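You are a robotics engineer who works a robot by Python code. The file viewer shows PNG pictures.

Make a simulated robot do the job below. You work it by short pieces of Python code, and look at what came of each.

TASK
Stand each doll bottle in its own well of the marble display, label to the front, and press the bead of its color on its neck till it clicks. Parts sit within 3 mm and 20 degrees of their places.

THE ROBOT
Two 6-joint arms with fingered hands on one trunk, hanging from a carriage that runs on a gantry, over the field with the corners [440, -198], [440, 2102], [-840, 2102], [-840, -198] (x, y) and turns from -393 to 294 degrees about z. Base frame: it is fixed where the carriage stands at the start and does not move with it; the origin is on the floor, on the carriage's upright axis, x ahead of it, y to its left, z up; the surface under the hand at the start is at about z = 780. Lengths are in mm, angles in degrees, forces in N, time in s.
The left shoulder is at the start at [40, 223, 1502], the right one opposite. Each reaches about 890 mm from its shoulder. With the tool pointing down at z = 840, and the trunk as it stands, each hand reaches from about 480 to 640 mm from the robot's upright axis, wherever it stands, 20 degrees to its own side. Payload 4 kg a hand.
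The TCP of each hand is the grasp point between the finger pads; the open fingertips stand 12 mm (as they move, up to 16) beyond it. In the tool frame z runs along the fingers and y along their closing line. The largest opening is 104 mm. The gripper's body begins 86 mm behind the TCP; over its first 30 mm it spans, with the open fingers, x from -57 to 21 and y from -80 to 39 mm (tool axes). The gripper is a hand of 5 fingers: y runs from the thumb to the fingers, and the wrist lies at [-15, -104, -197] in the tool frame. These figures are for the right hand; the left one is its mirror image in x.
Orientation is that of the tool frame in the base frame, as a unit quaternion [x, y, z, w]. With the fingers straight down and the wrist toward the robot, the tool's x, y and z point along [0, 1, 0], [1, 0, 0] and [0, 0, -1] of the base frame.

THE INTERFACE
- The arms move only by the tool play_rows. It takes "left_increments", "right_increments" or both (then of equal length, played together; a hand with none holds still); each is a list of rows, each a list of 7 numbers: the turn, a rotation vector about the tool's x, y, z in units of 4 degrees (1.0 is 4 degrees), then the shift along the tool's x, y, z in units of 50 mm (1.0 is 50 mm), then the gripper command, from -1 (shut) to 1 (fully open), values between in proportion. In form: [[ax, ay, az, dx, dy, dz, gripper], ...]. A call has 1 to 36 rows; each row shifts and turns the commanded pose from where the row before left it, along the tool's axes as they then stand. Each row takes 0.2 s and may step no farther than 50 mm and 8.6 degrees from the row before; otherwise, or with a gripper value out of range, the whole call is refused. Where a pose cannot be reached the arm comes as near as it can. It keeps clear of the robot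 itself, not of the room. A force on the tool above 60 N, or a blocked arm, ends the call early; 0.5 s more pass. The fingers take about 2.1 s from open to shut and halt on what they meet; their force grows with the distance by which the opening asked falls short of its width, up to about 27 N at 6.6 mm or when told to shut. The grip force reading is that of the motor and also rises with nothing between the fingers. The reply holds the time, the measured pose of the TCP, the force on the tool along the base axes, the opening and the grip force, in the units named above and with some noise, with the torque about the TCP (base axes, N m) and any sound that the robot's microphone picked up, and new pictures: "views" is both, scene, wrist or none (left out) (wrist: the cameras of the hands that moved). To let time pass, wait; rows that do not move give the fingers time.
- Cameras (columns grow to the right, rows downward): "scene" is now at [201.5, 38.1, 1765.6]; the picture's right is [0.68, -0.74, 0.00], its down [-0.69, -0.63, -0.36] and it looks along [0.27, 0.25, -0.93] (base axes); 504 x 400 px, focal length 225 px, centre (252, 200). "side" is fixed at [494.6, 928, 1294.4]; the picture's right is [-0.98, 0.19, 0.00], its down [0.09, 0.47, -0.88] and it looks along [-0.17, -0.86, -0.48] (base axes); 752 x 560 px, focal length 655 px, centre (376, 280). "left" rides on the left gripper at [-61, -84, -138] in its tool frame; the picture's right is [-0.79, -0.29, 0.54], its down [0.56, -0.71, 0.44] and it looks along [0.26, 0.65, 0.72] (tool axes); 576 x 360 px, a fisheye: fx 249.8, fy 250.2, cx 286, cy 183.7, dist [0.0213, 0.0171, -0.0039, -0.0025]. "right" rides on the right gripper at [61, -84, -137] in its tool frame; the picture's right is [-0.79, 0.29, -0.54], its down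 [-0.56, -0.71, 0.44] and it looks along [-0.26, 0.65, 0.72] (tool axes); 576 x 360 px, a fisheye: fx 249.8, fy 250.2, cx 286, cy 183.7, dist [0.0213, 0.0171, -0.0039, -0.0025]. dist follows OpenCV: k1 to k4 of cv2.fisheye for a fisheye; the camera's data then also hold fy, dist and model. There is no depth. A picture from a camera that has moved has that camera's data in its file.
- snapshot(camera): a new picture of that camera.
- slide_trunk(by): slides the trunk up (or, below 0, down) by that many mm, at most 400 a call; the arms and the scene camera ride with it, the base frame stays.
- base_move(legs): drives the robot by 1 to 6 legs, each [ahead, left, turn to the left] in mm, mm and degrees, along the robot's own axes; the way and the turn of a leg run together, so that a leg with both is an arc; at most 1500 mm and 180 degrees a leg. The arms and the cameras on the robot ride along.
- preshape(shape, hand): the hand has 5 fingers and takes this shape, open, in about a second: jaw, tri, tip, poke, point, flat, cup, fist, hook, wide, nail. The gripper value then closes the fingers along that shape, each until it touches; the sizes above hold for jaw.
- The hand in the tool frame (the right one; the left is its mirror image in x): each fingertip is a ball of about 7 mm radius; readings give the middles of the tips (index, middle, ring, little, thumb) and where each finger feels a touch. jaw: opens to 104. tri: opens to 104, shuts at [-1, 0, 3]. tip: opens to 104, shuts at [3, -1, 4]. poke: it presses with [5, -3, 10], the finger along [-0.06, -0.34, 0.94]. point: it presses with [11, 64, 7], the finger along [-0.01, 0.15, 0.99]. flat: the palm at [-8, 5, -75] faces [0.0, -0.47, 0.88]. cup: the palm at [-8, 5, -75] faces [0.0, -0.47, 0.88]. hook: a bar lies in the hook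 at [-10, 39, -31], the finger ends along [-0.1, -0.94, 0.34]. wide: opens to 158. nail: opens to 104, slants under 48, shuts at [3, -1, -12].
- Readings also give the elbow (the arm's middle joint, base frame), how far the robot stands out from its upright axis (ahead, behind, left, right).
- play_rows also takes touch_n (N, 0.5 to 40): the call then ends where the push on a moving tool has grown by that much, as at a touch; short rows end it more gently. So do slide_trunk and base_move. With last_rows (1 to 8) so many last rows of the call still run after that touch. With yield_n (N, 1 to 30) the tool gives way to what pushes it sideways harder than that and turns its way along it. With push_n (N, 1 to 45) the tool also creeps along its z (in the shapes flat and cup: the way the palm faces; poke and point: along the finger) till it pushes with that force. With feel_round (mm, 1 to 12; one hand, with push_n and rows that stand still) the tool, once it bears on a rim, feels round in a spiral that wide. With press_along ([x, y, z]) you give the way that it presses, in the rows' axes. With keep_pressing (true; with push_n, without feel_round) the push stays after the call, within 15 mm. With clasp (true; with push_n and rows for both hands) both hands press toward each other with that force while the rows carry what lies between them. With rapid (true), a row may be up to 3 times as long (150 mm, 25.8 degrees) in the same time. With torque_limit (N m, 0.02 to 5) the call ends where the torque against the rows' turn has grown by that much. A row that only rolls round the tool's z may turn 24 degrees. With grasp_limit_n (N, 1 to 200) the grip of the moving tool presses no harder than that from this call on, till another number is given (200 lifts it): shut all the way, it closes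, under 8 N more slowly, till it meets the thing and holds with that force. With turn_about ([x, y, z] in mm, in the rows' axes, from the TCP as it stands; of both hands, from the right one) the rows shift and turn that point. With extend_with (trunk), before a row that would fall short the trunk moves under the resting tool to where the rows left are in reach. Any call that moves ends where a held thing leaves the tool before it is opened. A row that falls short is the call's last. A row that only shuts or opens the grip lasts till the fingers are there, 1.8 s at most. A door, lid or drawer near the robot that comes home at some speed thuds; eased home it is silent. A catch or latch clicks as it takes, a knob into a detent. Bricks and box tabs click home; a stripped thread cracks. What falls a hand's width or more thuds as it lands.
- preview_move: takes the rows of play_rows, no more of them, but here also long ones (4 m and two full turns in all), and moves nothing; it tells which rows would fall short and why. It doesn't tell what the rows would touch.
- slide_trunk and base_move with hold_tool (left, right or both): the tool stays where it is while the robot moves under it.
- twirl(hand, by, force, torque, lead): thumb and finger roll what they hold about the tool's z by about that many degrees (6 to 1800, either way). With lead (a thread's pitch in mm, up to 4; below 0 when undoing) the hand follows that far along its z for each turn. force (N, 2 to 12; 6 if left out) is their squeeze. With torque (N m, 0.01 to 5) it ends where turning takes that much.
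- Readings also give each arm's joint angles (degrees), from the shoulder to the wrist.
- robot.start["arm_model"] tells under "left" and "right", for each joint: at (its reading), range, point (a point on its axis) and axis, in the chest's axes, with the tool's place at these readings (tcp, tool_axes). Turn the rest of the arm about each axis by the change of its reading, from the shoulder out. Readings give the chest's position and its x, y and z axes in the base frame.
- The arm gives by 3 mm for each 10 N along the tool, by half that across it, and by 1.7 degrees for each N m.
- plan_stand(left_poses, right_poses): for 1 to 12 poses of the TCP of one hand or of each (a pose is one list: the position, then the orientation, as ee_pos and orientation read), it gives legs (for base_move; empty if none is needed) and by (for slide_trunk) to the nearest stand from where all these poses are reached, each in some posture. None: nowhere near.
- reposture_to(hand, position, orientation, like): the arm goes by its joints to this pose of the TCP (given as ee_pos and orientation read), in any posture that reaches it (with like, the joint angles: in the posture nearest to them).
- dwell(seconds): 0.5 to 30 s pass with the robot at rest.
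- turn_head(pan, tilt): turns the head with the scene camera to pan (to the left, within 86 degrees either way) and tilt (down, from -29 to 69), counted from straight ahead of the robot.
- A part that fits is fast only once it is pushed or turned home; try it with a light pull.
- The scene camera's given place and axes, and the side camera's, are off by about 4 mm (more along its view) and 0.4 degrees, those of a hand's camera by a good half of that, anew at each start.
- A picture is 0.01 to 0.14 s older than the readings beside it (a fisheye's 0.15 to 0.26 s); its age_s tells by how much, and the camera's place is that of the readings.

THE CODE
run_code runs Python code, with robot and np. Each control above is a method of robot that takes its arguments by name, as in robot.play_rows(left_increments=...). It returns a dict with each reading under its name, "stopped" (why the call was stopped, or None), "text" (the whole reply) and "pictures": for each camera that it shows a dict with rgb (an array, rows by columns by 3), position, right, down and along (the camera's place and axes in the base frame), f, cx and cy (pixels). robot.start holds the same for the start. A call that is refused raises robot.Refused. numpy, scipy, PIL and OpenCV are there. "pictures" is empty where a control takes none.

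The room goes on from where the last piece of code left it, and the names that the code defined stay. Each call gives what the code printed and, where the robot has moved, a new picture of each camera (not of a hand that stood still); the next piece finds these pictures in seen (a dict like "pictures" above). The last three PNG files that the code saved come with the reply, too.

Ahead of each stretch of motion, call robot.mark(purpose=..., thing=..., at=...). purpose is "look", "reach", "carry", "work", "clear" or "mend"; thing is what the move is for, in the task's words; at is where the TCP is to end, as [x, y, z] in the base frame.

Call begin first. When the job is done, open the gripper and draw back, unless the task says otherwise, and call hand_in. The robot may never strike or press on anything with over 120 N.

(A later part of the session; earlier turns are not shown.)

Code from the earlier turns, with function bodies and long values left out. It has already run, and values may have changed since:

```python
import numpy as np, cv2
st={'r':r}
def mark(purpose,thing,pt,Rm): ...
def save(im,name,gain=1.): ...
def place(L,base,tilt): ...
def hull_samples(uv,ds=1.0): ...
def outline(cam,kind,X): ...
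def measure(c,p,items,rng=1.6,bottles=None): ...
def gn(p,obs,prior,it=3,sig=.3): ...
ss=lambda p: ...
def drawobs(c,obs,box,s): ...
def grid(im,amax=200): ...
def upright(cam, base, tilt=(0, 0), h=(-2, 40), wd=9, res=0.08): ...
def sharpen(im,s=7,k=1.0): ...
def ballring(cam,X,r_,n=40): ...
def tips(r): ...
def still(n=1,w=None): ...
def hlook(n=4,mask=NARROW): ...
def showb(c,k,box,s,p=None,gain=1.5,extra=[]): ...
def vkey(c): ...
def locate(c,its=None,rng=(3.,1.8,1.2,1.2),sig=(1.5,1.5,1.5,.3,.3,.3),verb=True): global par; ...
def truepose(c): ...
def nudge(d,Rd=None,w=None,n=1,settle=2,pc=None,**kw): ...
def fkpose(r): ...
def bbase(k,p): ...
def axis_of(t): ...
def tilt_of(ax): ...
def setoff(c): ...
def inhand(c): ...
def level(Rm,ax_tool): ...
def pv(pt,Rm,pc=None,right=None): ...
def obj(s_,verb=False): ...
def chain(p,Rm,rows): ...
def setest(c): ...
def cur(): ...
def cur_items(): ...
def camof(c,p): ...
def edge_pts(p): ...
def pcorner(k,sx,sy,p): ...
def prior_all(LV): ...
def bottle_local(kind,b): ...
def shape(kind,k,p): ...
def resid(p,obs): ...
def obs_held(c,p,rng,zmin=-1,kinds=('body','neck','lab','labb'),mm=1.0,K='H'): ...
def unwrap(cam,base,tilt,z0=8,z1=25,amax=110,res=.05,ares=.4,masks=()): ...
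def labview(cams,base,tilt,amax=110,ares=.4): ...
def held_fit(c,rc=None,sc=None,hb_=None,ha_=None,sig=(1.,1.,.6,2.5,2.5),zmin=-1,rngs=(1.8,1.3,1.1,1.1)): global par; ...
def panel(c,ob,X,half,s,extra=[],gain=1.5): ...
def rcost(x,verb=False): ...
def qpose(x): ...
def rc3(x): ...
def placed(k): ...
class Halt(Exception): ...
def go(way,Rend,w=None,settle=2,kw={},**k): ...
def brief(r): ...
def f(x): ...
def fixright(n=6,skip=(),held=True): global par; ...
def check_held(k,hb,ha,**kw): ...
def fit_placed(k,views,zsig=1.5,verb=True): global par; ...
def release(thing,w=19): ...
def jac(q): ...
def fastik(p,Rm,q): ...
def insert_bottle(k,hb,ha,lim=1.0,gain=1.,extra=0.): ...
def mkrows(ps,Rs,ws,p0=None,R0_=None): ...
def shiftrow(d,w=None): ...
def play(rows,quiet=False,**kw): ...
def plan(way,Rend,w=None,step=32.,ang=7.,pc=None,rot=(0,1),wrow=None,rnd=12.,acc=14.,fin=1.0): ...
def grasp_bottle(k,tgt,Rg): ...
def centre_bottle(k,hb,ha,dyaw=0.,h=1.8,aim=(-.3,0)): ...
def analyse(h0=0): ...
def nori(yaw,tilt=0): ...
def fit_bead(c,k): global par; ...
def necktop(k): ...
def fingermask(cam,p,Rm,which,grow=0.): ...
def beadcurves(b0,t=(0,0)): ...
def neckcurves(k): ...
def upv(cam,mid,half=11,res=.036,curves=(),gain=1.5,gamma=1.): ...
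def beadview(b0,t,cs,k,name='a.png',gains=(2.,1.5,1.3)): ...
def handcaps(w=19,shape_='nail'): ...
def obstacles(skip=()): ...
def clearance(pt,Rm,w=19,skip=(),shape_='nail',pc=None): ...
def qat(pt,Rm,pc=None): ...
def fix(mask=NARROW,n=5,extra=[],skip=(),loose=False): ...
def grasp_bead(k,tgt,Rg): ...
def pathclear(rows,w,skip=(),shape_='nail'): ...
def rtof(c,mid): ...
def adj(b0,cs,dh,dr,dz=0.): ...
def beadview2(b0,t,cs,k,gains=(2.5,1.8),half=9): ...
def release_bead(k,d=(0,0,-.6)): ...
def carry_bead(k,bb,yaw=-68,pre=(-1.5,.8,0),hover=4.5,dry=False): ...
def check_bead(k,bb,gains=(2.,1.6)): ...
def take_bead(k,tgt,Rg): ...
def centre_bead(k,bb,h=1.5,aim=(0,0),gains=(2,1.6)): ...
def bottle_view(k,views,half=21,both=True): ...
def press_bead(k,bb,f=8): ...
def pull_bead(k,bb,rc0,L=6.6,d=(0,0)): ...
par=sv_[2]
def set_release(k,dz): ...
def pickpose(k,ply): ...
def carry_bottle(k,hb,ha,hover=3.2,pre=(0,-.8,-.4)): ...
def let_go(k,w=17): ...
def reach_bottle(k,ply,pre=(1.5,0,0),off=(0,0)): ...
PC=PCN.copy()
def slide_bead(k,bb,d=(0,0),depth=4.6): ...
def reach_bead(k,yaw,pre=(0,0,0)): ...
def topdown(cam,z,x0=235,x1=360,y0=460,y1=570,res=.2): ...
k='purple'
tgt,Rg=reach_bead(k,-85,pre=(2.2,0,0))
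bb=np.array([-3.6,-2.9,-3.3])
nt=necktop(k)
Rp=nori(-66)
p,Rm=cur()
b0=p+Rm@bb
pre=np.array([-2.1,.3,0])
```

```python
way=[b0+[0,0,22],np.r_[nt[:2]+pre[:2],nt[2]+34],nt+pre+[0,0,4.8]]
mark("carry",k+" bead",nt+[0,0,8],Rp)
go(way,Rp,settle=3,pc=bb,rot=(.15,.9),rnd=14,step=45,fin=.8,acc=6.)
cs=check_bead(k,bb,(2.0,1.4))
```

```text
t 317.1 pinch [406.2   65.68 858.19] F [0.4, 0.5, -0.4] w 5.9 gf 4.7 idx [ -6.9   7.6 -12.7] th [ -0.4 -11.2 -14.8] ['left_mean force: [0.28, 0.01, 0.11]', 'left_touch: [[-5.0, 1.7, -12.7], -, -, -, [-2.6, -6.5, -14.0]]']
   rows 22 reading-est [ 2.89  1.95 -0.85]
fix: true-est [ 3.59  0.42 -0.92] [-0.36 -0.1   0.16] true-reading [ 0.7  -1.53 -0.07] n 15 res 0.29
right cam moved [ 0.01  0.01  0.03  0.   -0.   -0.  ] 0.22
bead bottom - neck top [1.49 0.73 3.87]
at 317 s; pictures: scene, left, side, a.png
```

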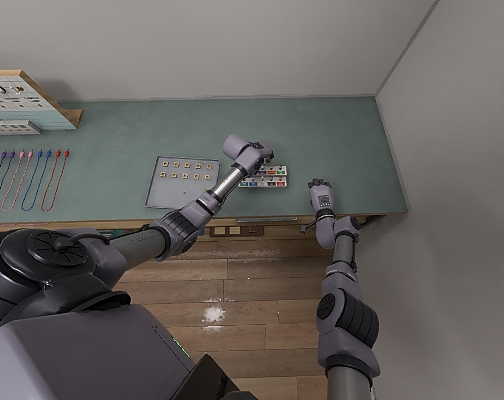

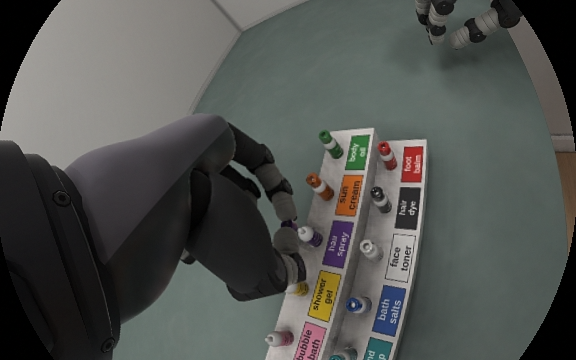

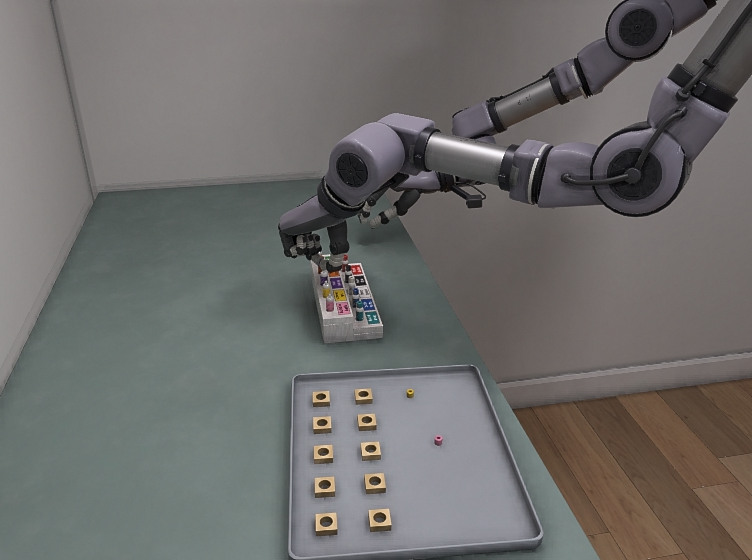

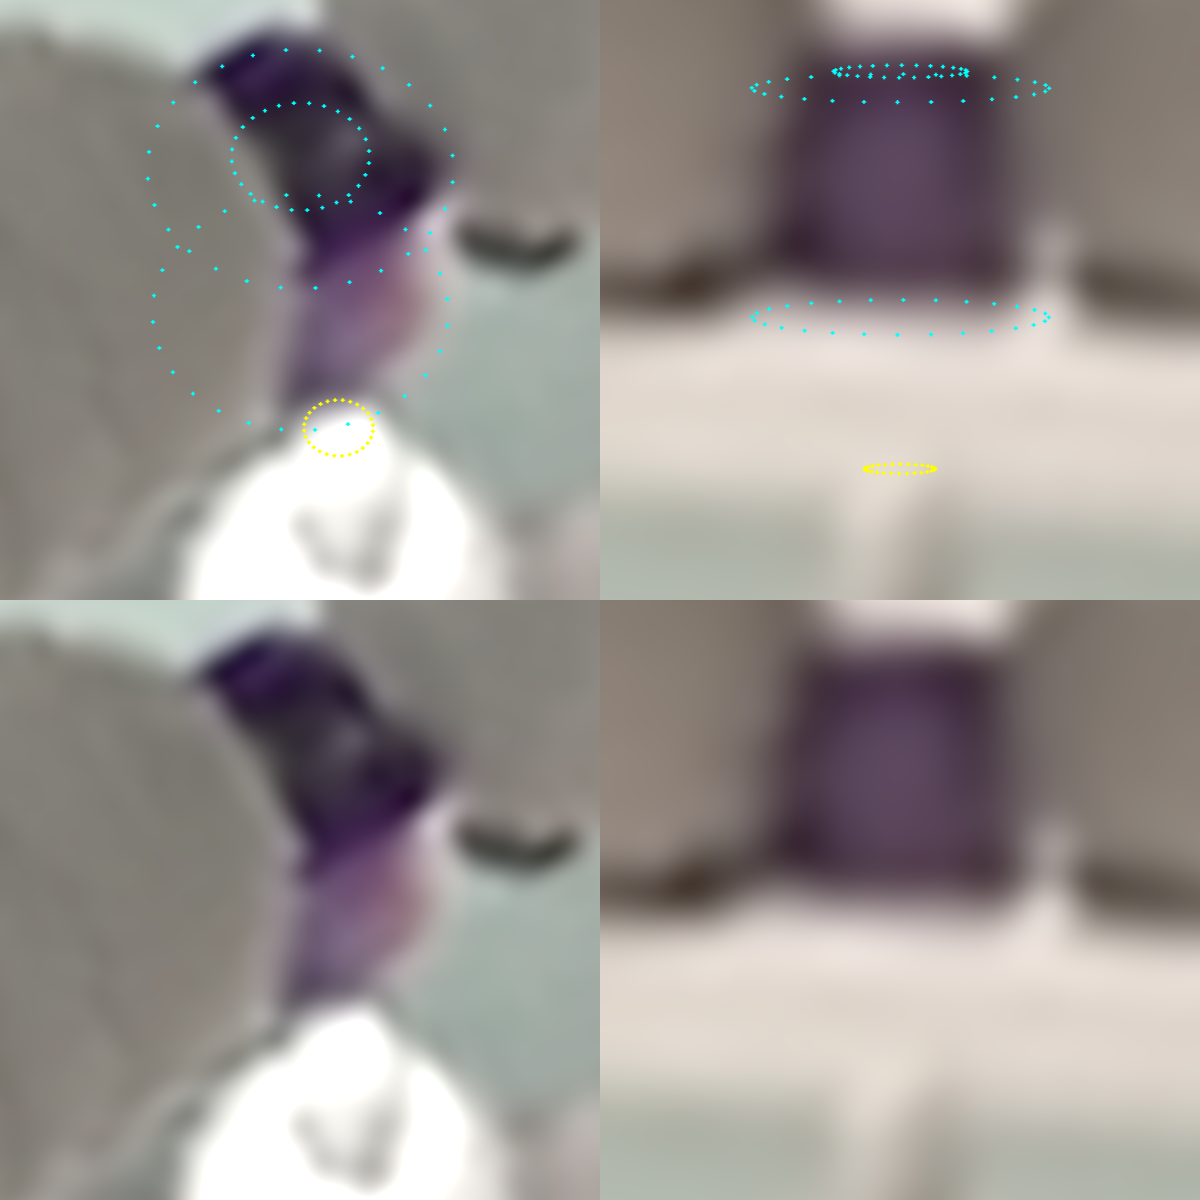

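```python
p,Rm=cur(); b0=p+Rm@bb; b1=b0+[.2,0,.7]; bb=Rm.T@(b1-p); print(bb,b1-necktop(k))
cs=centre_bead(k,bb,h=2.2,aim=(.2,.1),gains=(2,1.4))
```

```text
[-3.45 -2.77 -4.  ] [1.69 0.73 4.57]
t 318.4 pinch [404.7   64.38 856.09] F [-1.2, 0.8, -0.9] w 5.9 gf 5.1 idx [ -6.9   7.6 -12.7] th [ -0.4 -11.2 -14.8] ['left_mean force: [0.06, -0.13, 0.06]', 'left_touch: [[-5.1, 2.3, -12.8], -, -, -, [-2.6, -6.3, -13.9]]']
   rows 6 reading-est [-0.71  0.86  0.34]
fix: true-est [0.17 0.73 0.06] [-0.04 -0.01 -0.02] true-reading [ 0.89 -0.13 -0.28] n 14 res 0.28
right cam moved [ 0.    0.02 -0.02  0.    0.    0.  ] 0.24
bead bottom - neck top [0.37 0.83 2.26]
at 318 s; pictures: scene, side, a.png
```

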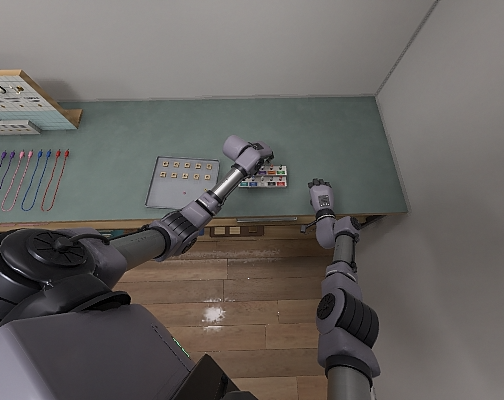

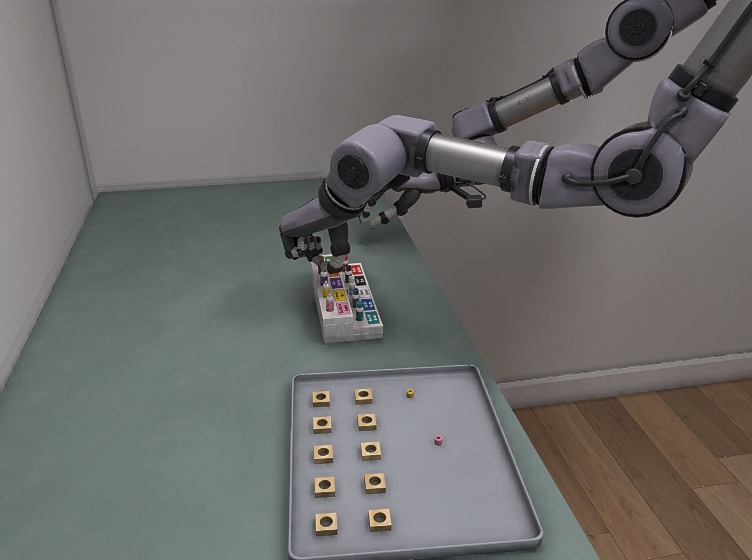

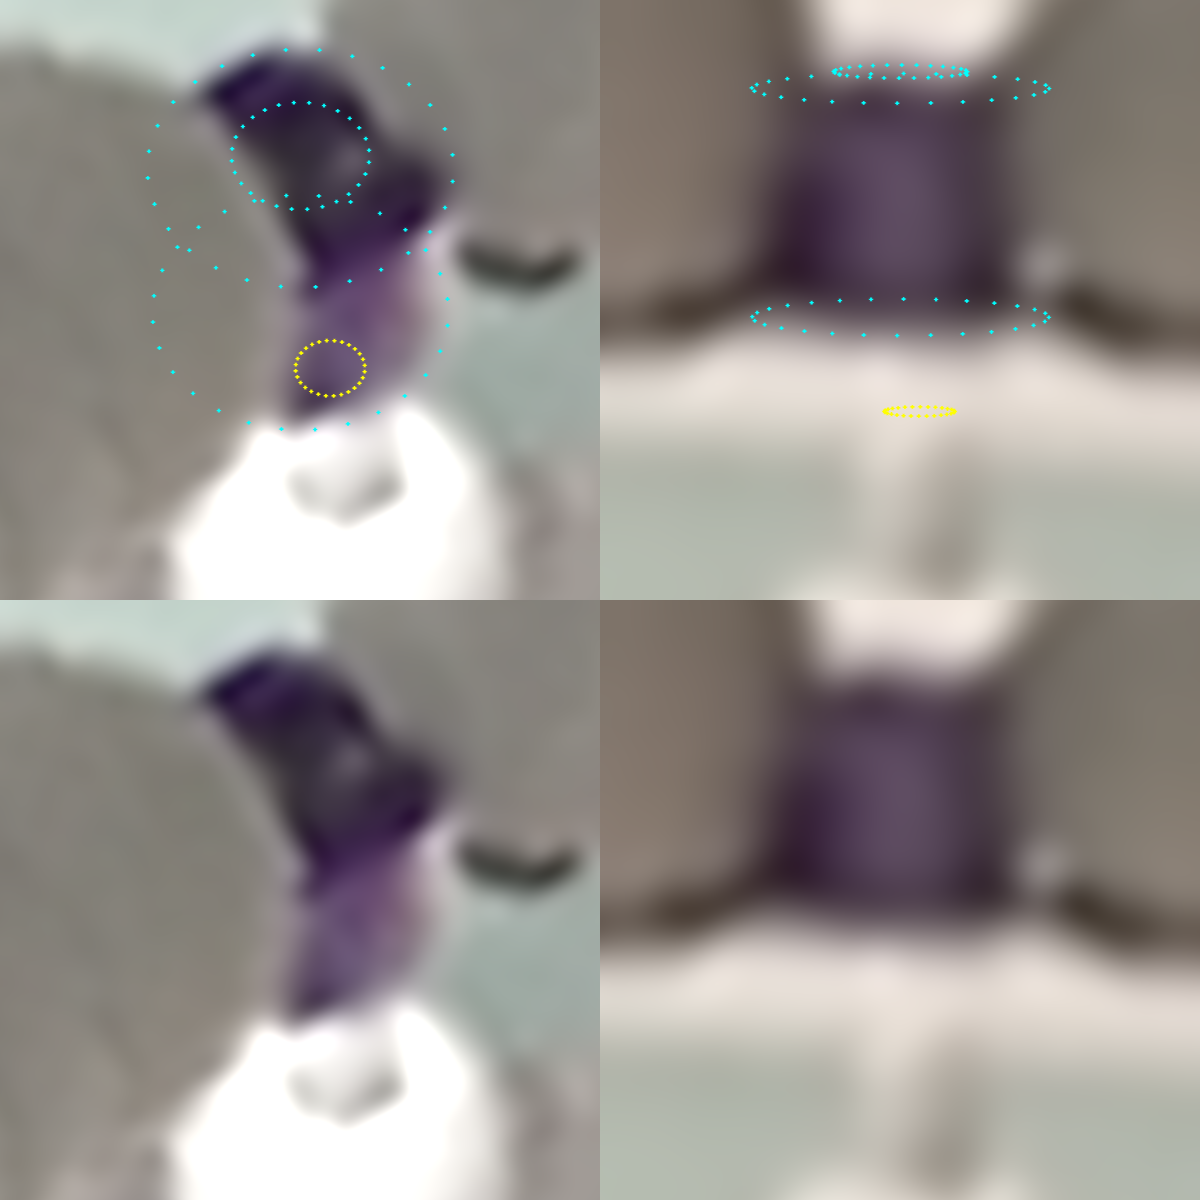

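```python
cs=slide_bead(k,bb,(-.45,-.8))
```

```text
t 320.4 pinch [403.5   63.38 848.69] F [0.3, -0.5, 0.7] w 5.8 gf 5.3 idx [ -6.9   7.6 -12.7] th [ -1.4 -12.1 -14.1] ['left_touch: [[-5.2, 2.0, -11.8], -, -, -, [-3.6, -6.4, -13.0]]']
None
fix: true-est [-0.19 -0.3  -0.2 ] [0.14 0.07 0.04] true-reading [ 1.44 -0.24  0.06] n 14 res 0.28
right cam moved [-0.04 -0.02  0.06  0.   -0.   -0.  ] 0.22
bead bottom - neck top [-0.27 -0.28 -4.79]
at 320 s; pictures: scene, left, side, a.png
```

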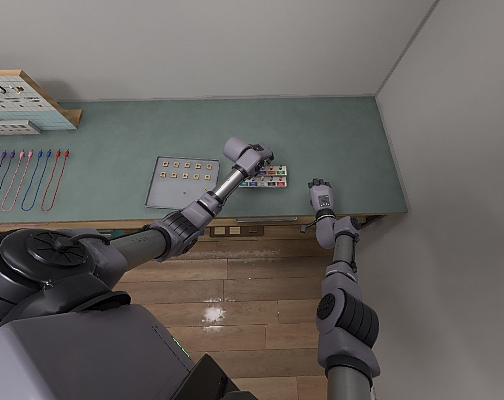

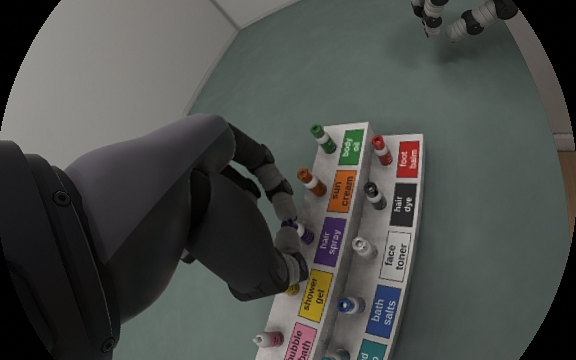

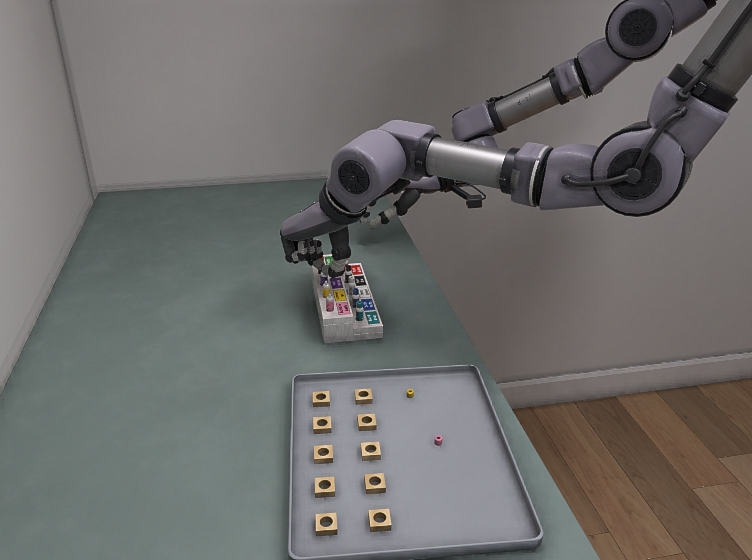

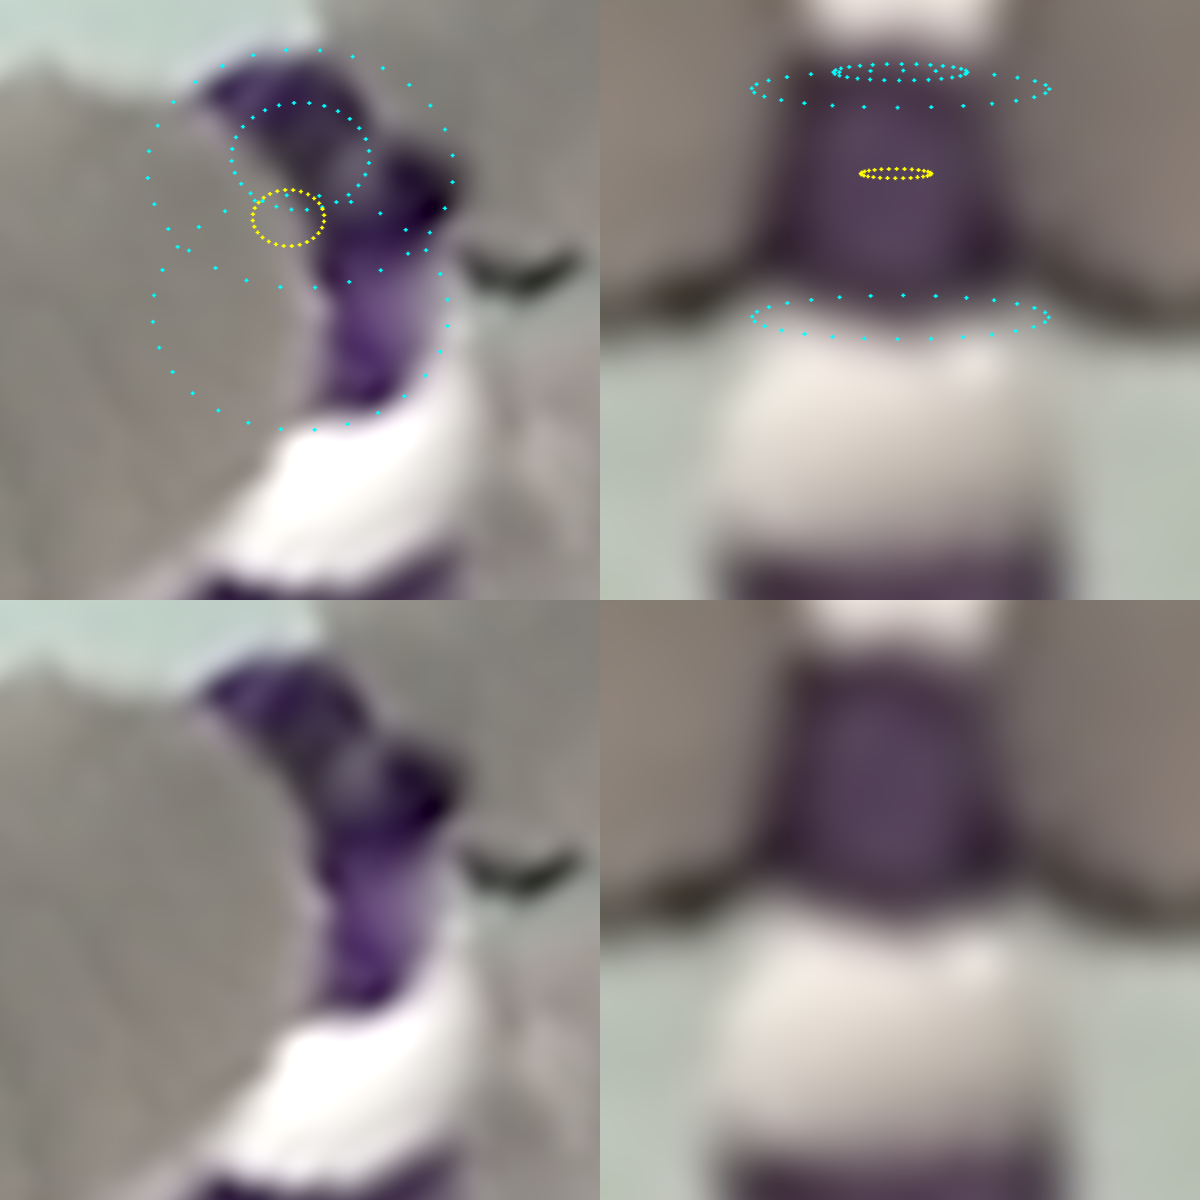

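```python
*cs,ok=press_bead(k,bb,5)
if ok: cs2=pull_bead(k,bb,cs[1],L=5.)
```

```text
t 321.6 pinch [405.51  63.94 848.3 ] F [-0.5, -0.1, 5.6] w 4.9 gf 10.2 idx [ -6.    7.1 -12.6] th [ -0.2 -10.9 -13.9] ['left_mean force: [-0.07, 0.16, 3.11]', 'left_touch: [[-4.4, 1.9, -9.7], -, -, -, [-2.1, -6.1, -9.0]]', 'heard: snap']
['heard: snap'] None
fix: true-est [-0.05 -1.75 -0.58] [-0.18  0.07 -0.03] true-reading [ 0.15 -1.55 -0.58] n 13 res 0.28
right cam moved [ 0.13 -0.02  0.18  0.   -0.    0.  ] 0.21
bead bottom - neck top [ 0.44 -1.09 -5.82]
t 322.9 pinch [403.9   62.48 849.39] F [0.0, 0.2, 0.1] w 3.5 gf 10.3 idx [ -6.    7.1 -12.6] th [  0.1 -11.4 -12.9] ['left_mean force: [0.33, -0.46, -0.22]', 'left_touch: [[-4.4, 1.2, -10.0], -, -, -, [-1.4, -5.9, -10.3]]']
fix: true-est [-0.7   0.78 -2.89] [ 0.13 -0.11  0.02] true-reading [1.05 0.63 0.44] n 14 res 0.29
right cam moved [-0.11 -0.03 -0.15  0.    0.    0.01] 0.25
bead bottom - neck top [-0.26 -0.31 -3.72]
at 323 s; pictures: scene, side, b.png
```

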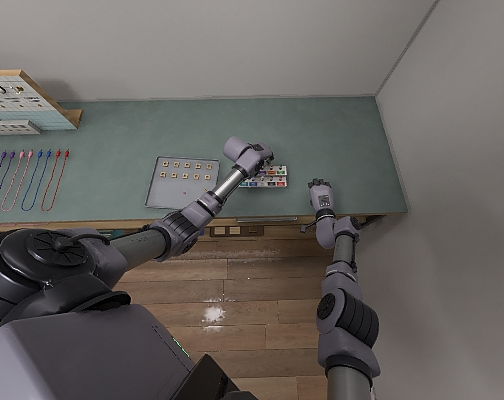

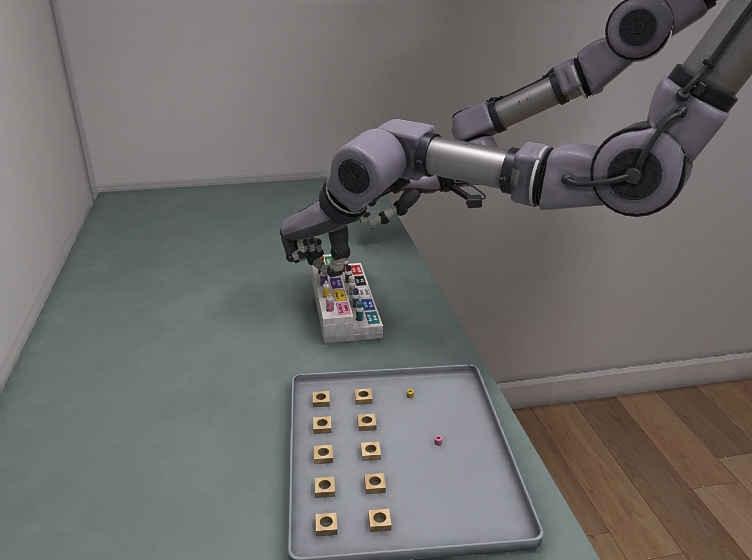

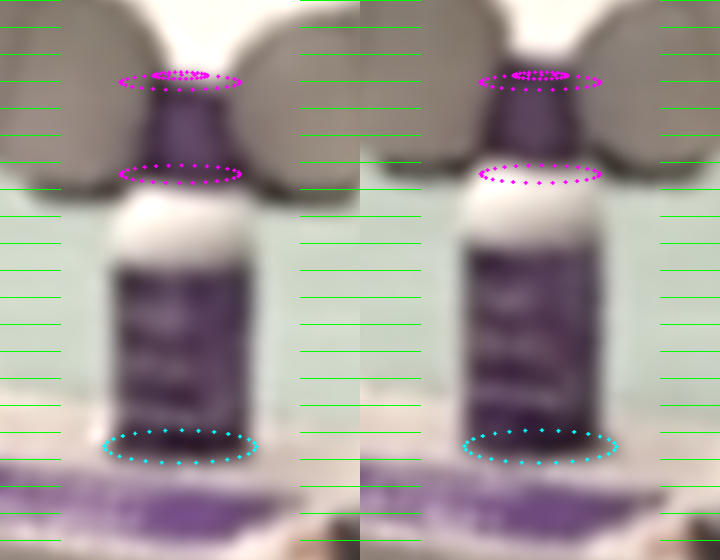

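```python
release_bead(k,(.1,0,-1.5))
rc=fixright(4); save(bottle_view(k,[rc]),'b.png')
k='yellow'
tgt,Rg=reach_bead(k,-68,pre=(1.2,0,-.5))
```

```text
t 324.8 pinch [403.6   63.28 848.79] F [-0.4, 0.4, 0.0] w 14.4 gf 0.1 idx [ -6.7  12.8 -11.7] th [  0.3 -15.6 -13.4] ['left_mean force: [-0.3, -0.38, 0.12]']
right cam moved [-0.01  0.09 -0.04  0.    0.    0.  ] 0.25
clear [(np.float64(7.9), 'purple top')]
t 328.1 pinch [326.24 303.07 798.68] F [-0.3, 1.0, 0.5] w 17.7 gf 0.0 idx [ -7.7  15.9 -12.2] th [ -0.9 -18.  -12.8] ['left_mean force: [0.25, -0.1, 0.09]']
   rows 16 reading-est [-3.04 -0.6   0.46]
fix: true-est [-2.13 -0.63 -0.26] [-0.15 -0.29 -0.03] true-reading [ 0.91 -0.03 -0.72] n 20 res 0.15
pinch - bead [-1.   -0.6  15.22]
at 328 s; pictures: scene, left, side, b.png, c.png
```

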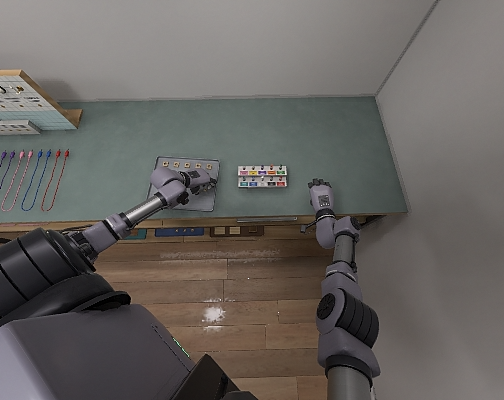

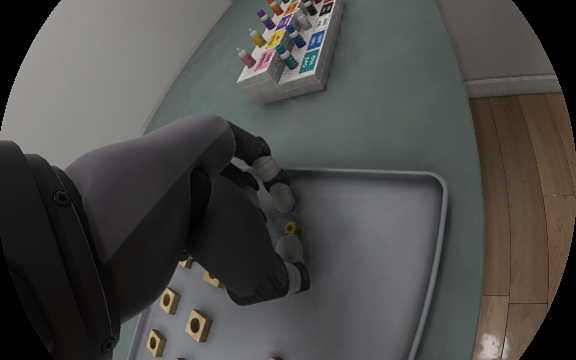

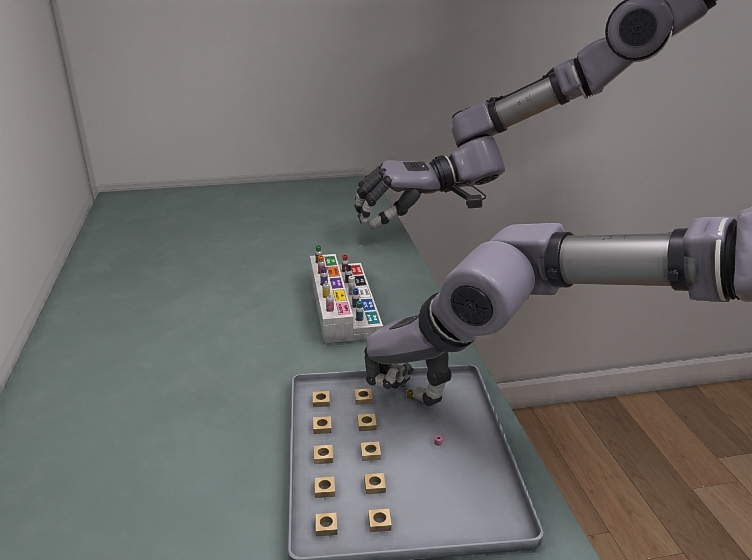

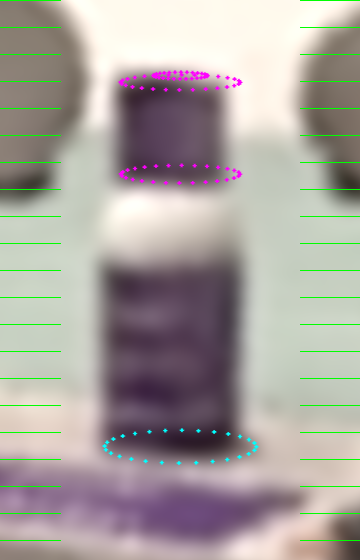

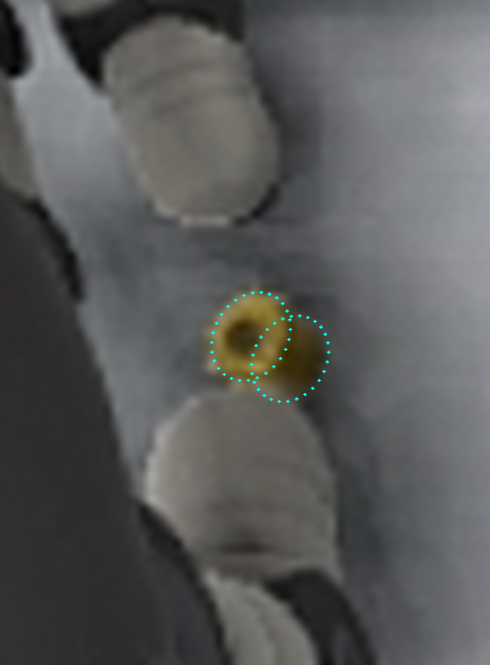

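```python
bb=np.array([-3.6,-2.9,-3.5])
take_bead(k,tgt+[-.3,0,0],Rg)
carry_bead(k,bb,yaw=-66,pre=(-1.6,-.2,0),hover=4.8)
cs=check_bead(k,bb,(1.8,1.3))
```

```text
t 329.1 pinch [327.78 303.2  794.02] F [-1.0, 0.3, 0.2] w 17.7 gf 0.1 idx [ -7.7  15.9 -12.2] th [ -0.9 -18.  -12.8] []
   rows 4 reading-est [-0.14 -0.5   0.26]
t 330.3 pinch [328.55 304.31 790.71] F [0.8, -1.1, 1.5] w 18.2 gf 0.0 idx [ -7.3  14.8 -11.4] th [ -0.9 -18.  -12.8] ['left_mean force: [-0.01, 0.08, 0.61]', 'left_touch: [[-7.6, 15.0, -5.0], -, -, -, [-5.3, -13.1, -4.6]]']
t 332.2 pinch [328.25 304.21 790.41] F [-0.7, 0.2, 3.9] w 4.9 gf 4.9 idx [ -5.9   6.8 -12.4] th [ -0.9 -11.9 -13.7] ['left_mean force: [0.07, -0.46, 3.17]', 'left_touch: [[-5.2, 4.3, -10.9], -, -, -, [-2.7, -5.8, -12.0]]']
fix: true-est [-0.1  -0.95 -0.12] [-0.19  0.18 -0.08] true-reading [ 0.1  -0.75 -0.12] n 18 res 0.15
pinch - bead [ 0.49 -0.2   7.55]
clear (np.float64(13.7), 'purple top') (np.float64(13.7), 'purple top')
t 336.0 pinch [406.06 102.21 857.2 ] F [-0.2, -0.1, 0.7] w 4.9 gf 4.9 idx [ -7.1   7.3 -11.5] th [ -1.2 -11.1 -13.9] ['left_mean force: [0.0, -0.13, -0.47]', 'left_touch: [[-4.2, 1.9, -11.7], -, -, -, [-3.2, -6.2, -13.5]]']
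   rows 18 reading-est [ 1.6   1.15 -1.65]
fix: true-est [ 0.97  0.91 -1.09] [ 0.4   0.16 -0.01] true-reading [-0.63 -0.24  0.56] n 12 res 0.25
right cam moved [-0.02 -0.01  0.07  0.   -0.   -0.  ] 0.23
bead bottom - neck top [-0.62  0.68  3.73]
at 336 s; pictures: scene, left, side, c.png, a.png
```

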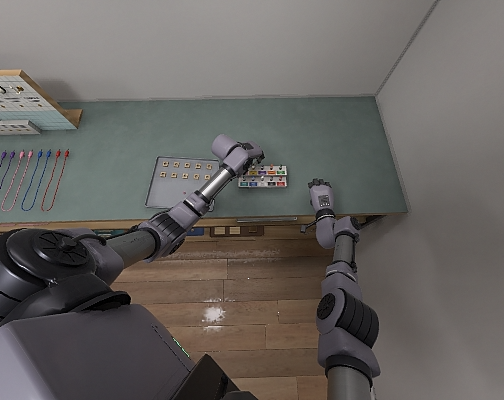

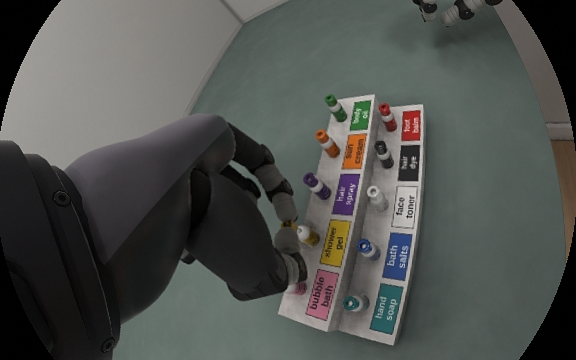

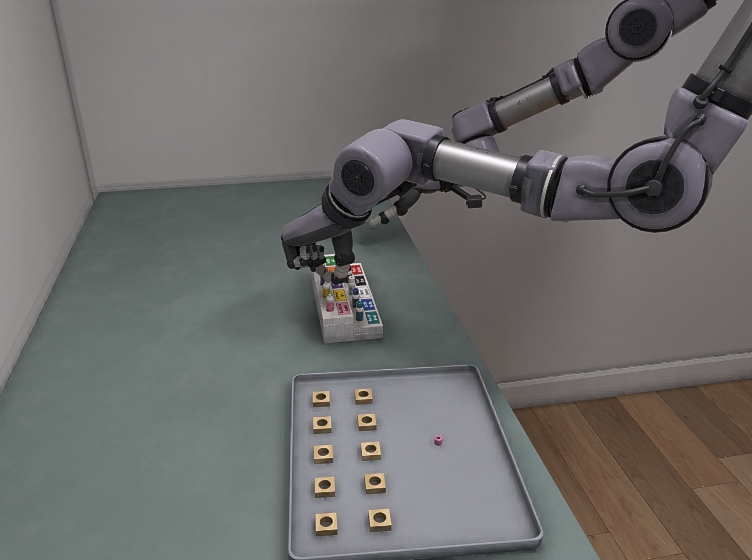

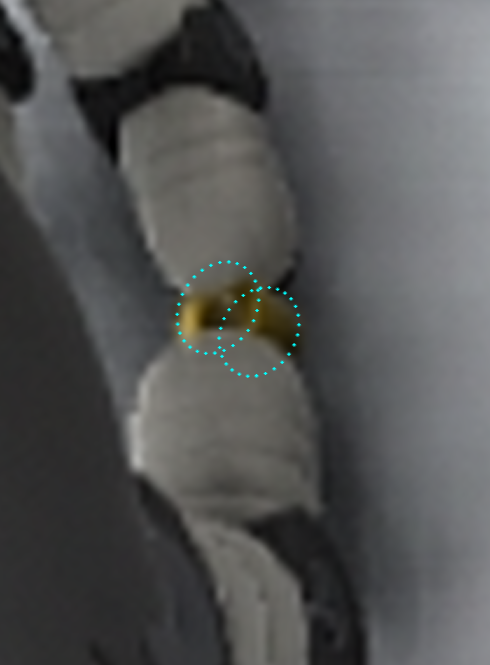

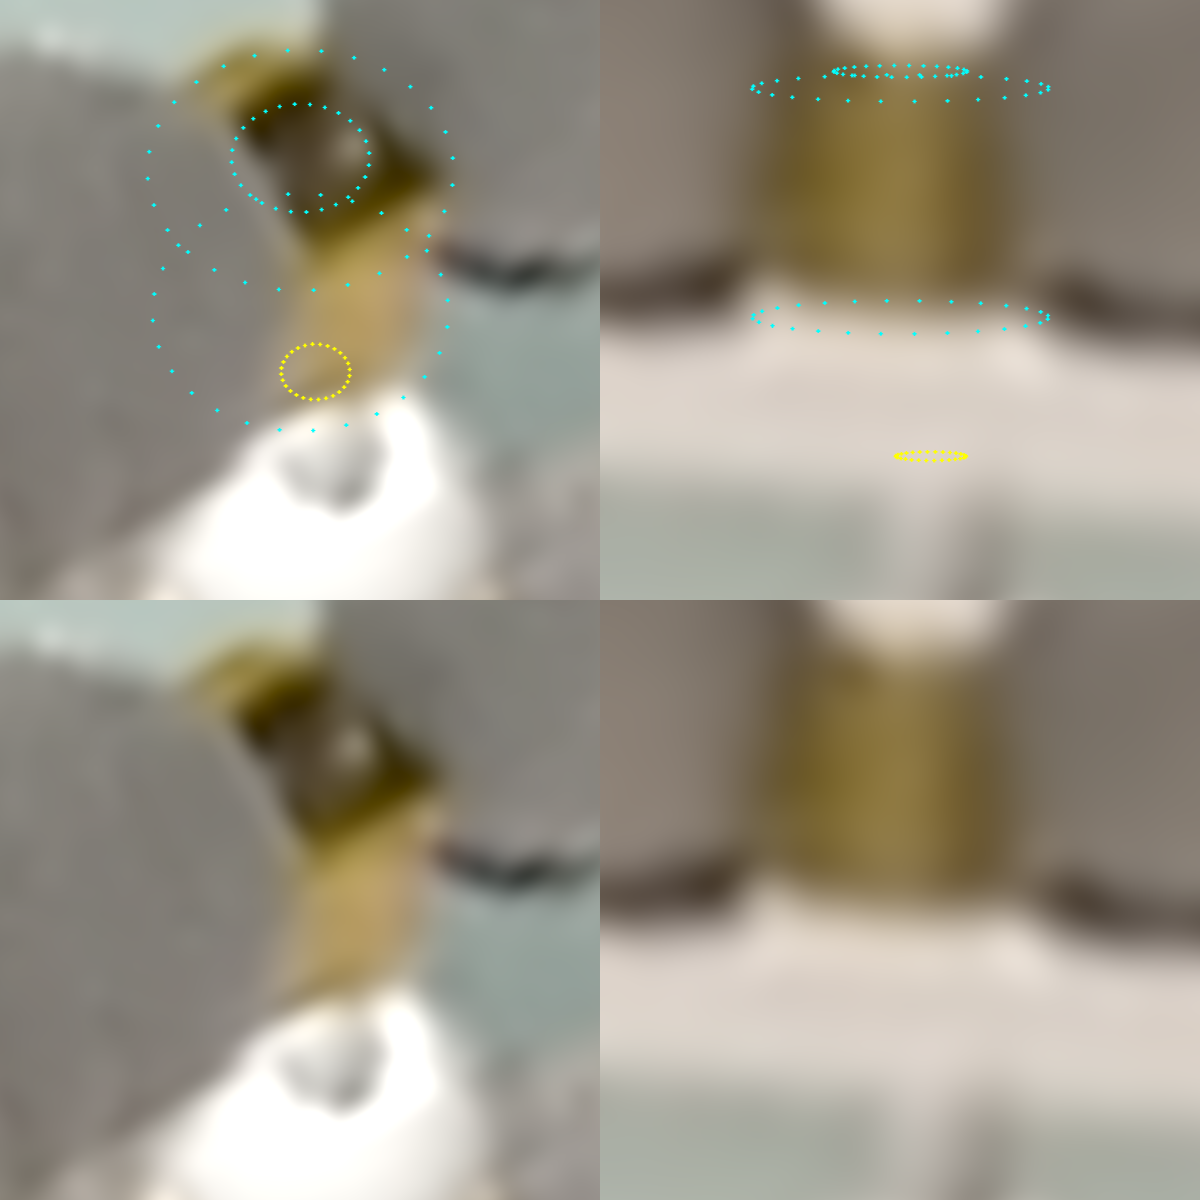

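```python
p,Rm=cur(); b0=p+Rm@bb; b1=adj(b0,cs,-.35,-.4,.55); bb=Rm.T@(b1-p); print(bb,b1-necktop(k))
cs=centre_bead(k,bb,h=2.2,aim=(.1,-.1),gains=(1.8,1.3))
```

```text
[-3.44 -3.29 -4.05] [-0.74  1.09  4.28]
t 337.3 pinch [405.66 101.11 856.  ] F [0.1, -0.7, 0.3] w 4.9 gf 5.2 idx [ -7.1   7.3 -11.5] th [ -1.2 -11.1 -13.9] ['left_mean force: [0.27, 0.43, 0.1]', 'left_touch: [[-4.9, 1.6, -12.0], -, -, -, [-2.6, -5.3, -13.5]]']
   rows 6 reading-est [-0.61  0.33  0.32]
fix: true-est [ 0.16  0.04 -0.12] [ 0.07 -0.05  0.03] true-reading [ 0.77 -0.29 -0.44] n 13 res 0.25
right cam moved [-0.03  0.02 -0.03  0.    0.    0.  ] 0.24
bead bottom - neck top [ 0.26 -0.06  2.07]
at 337 s; pictures: scene, side, a.png
```

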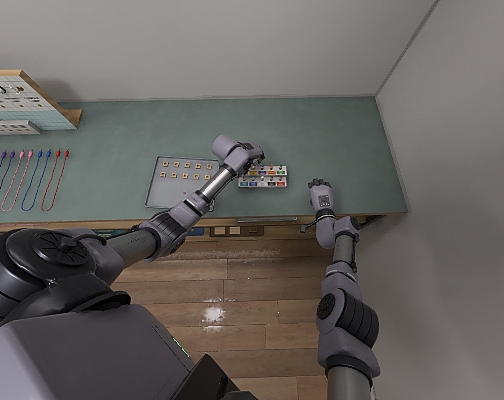

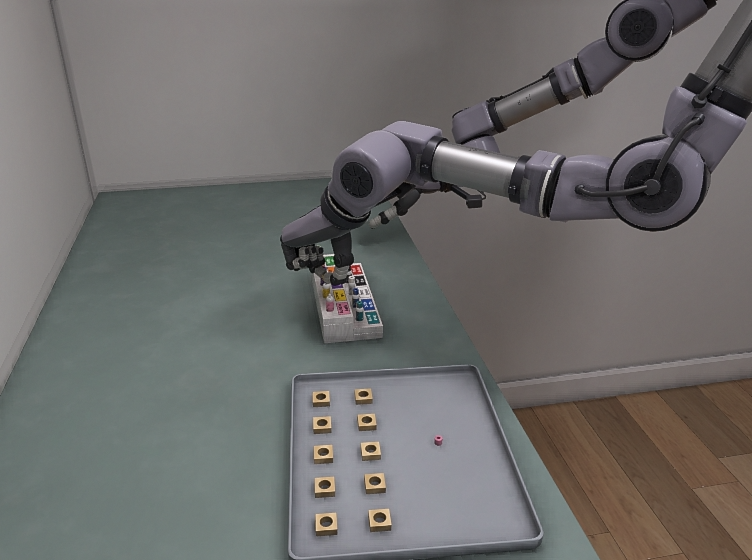

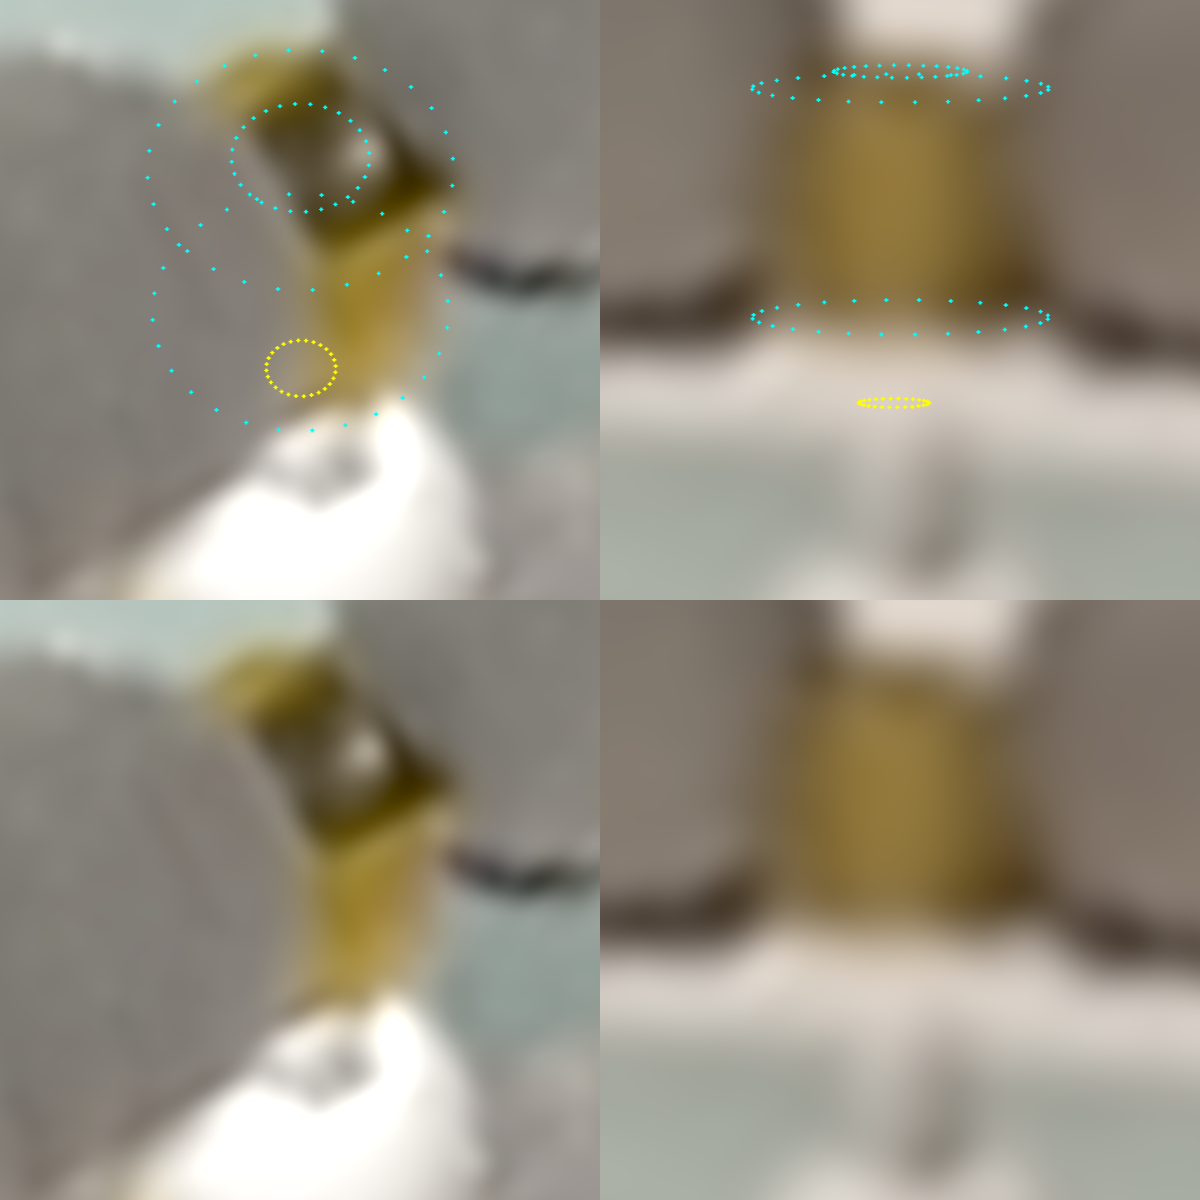

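```python
cs=slide_bead(k,bb,(0,-.2))
```

```text
t 339.3 pinch [405.26 101.71 850.1 ] F [0.0, 0.0, -0.5] w 5.0 gf 5.2 idx [ -7.1   7.3 -11.5] th [ -1.2 -11.1 -13.9] ['left_touch: [[-5.1, 1.3, -12.0], -, -, -, [-3.2, -5.8, -13.3]]']
None
fix: true-est [-0.06  0.12  0.34] [0.01 0.03 0.01] true-reading [ 1.11 -0.97 -0.88] n 12 res 0.23
right cam moved [ 0.01  0.01 -0.    0.    0.    0.  ] 0.24
bead bottom - neck top [ 0.2  -0.15 -4.26]
at 339 s; pictures: scene, left, side, a.png
```

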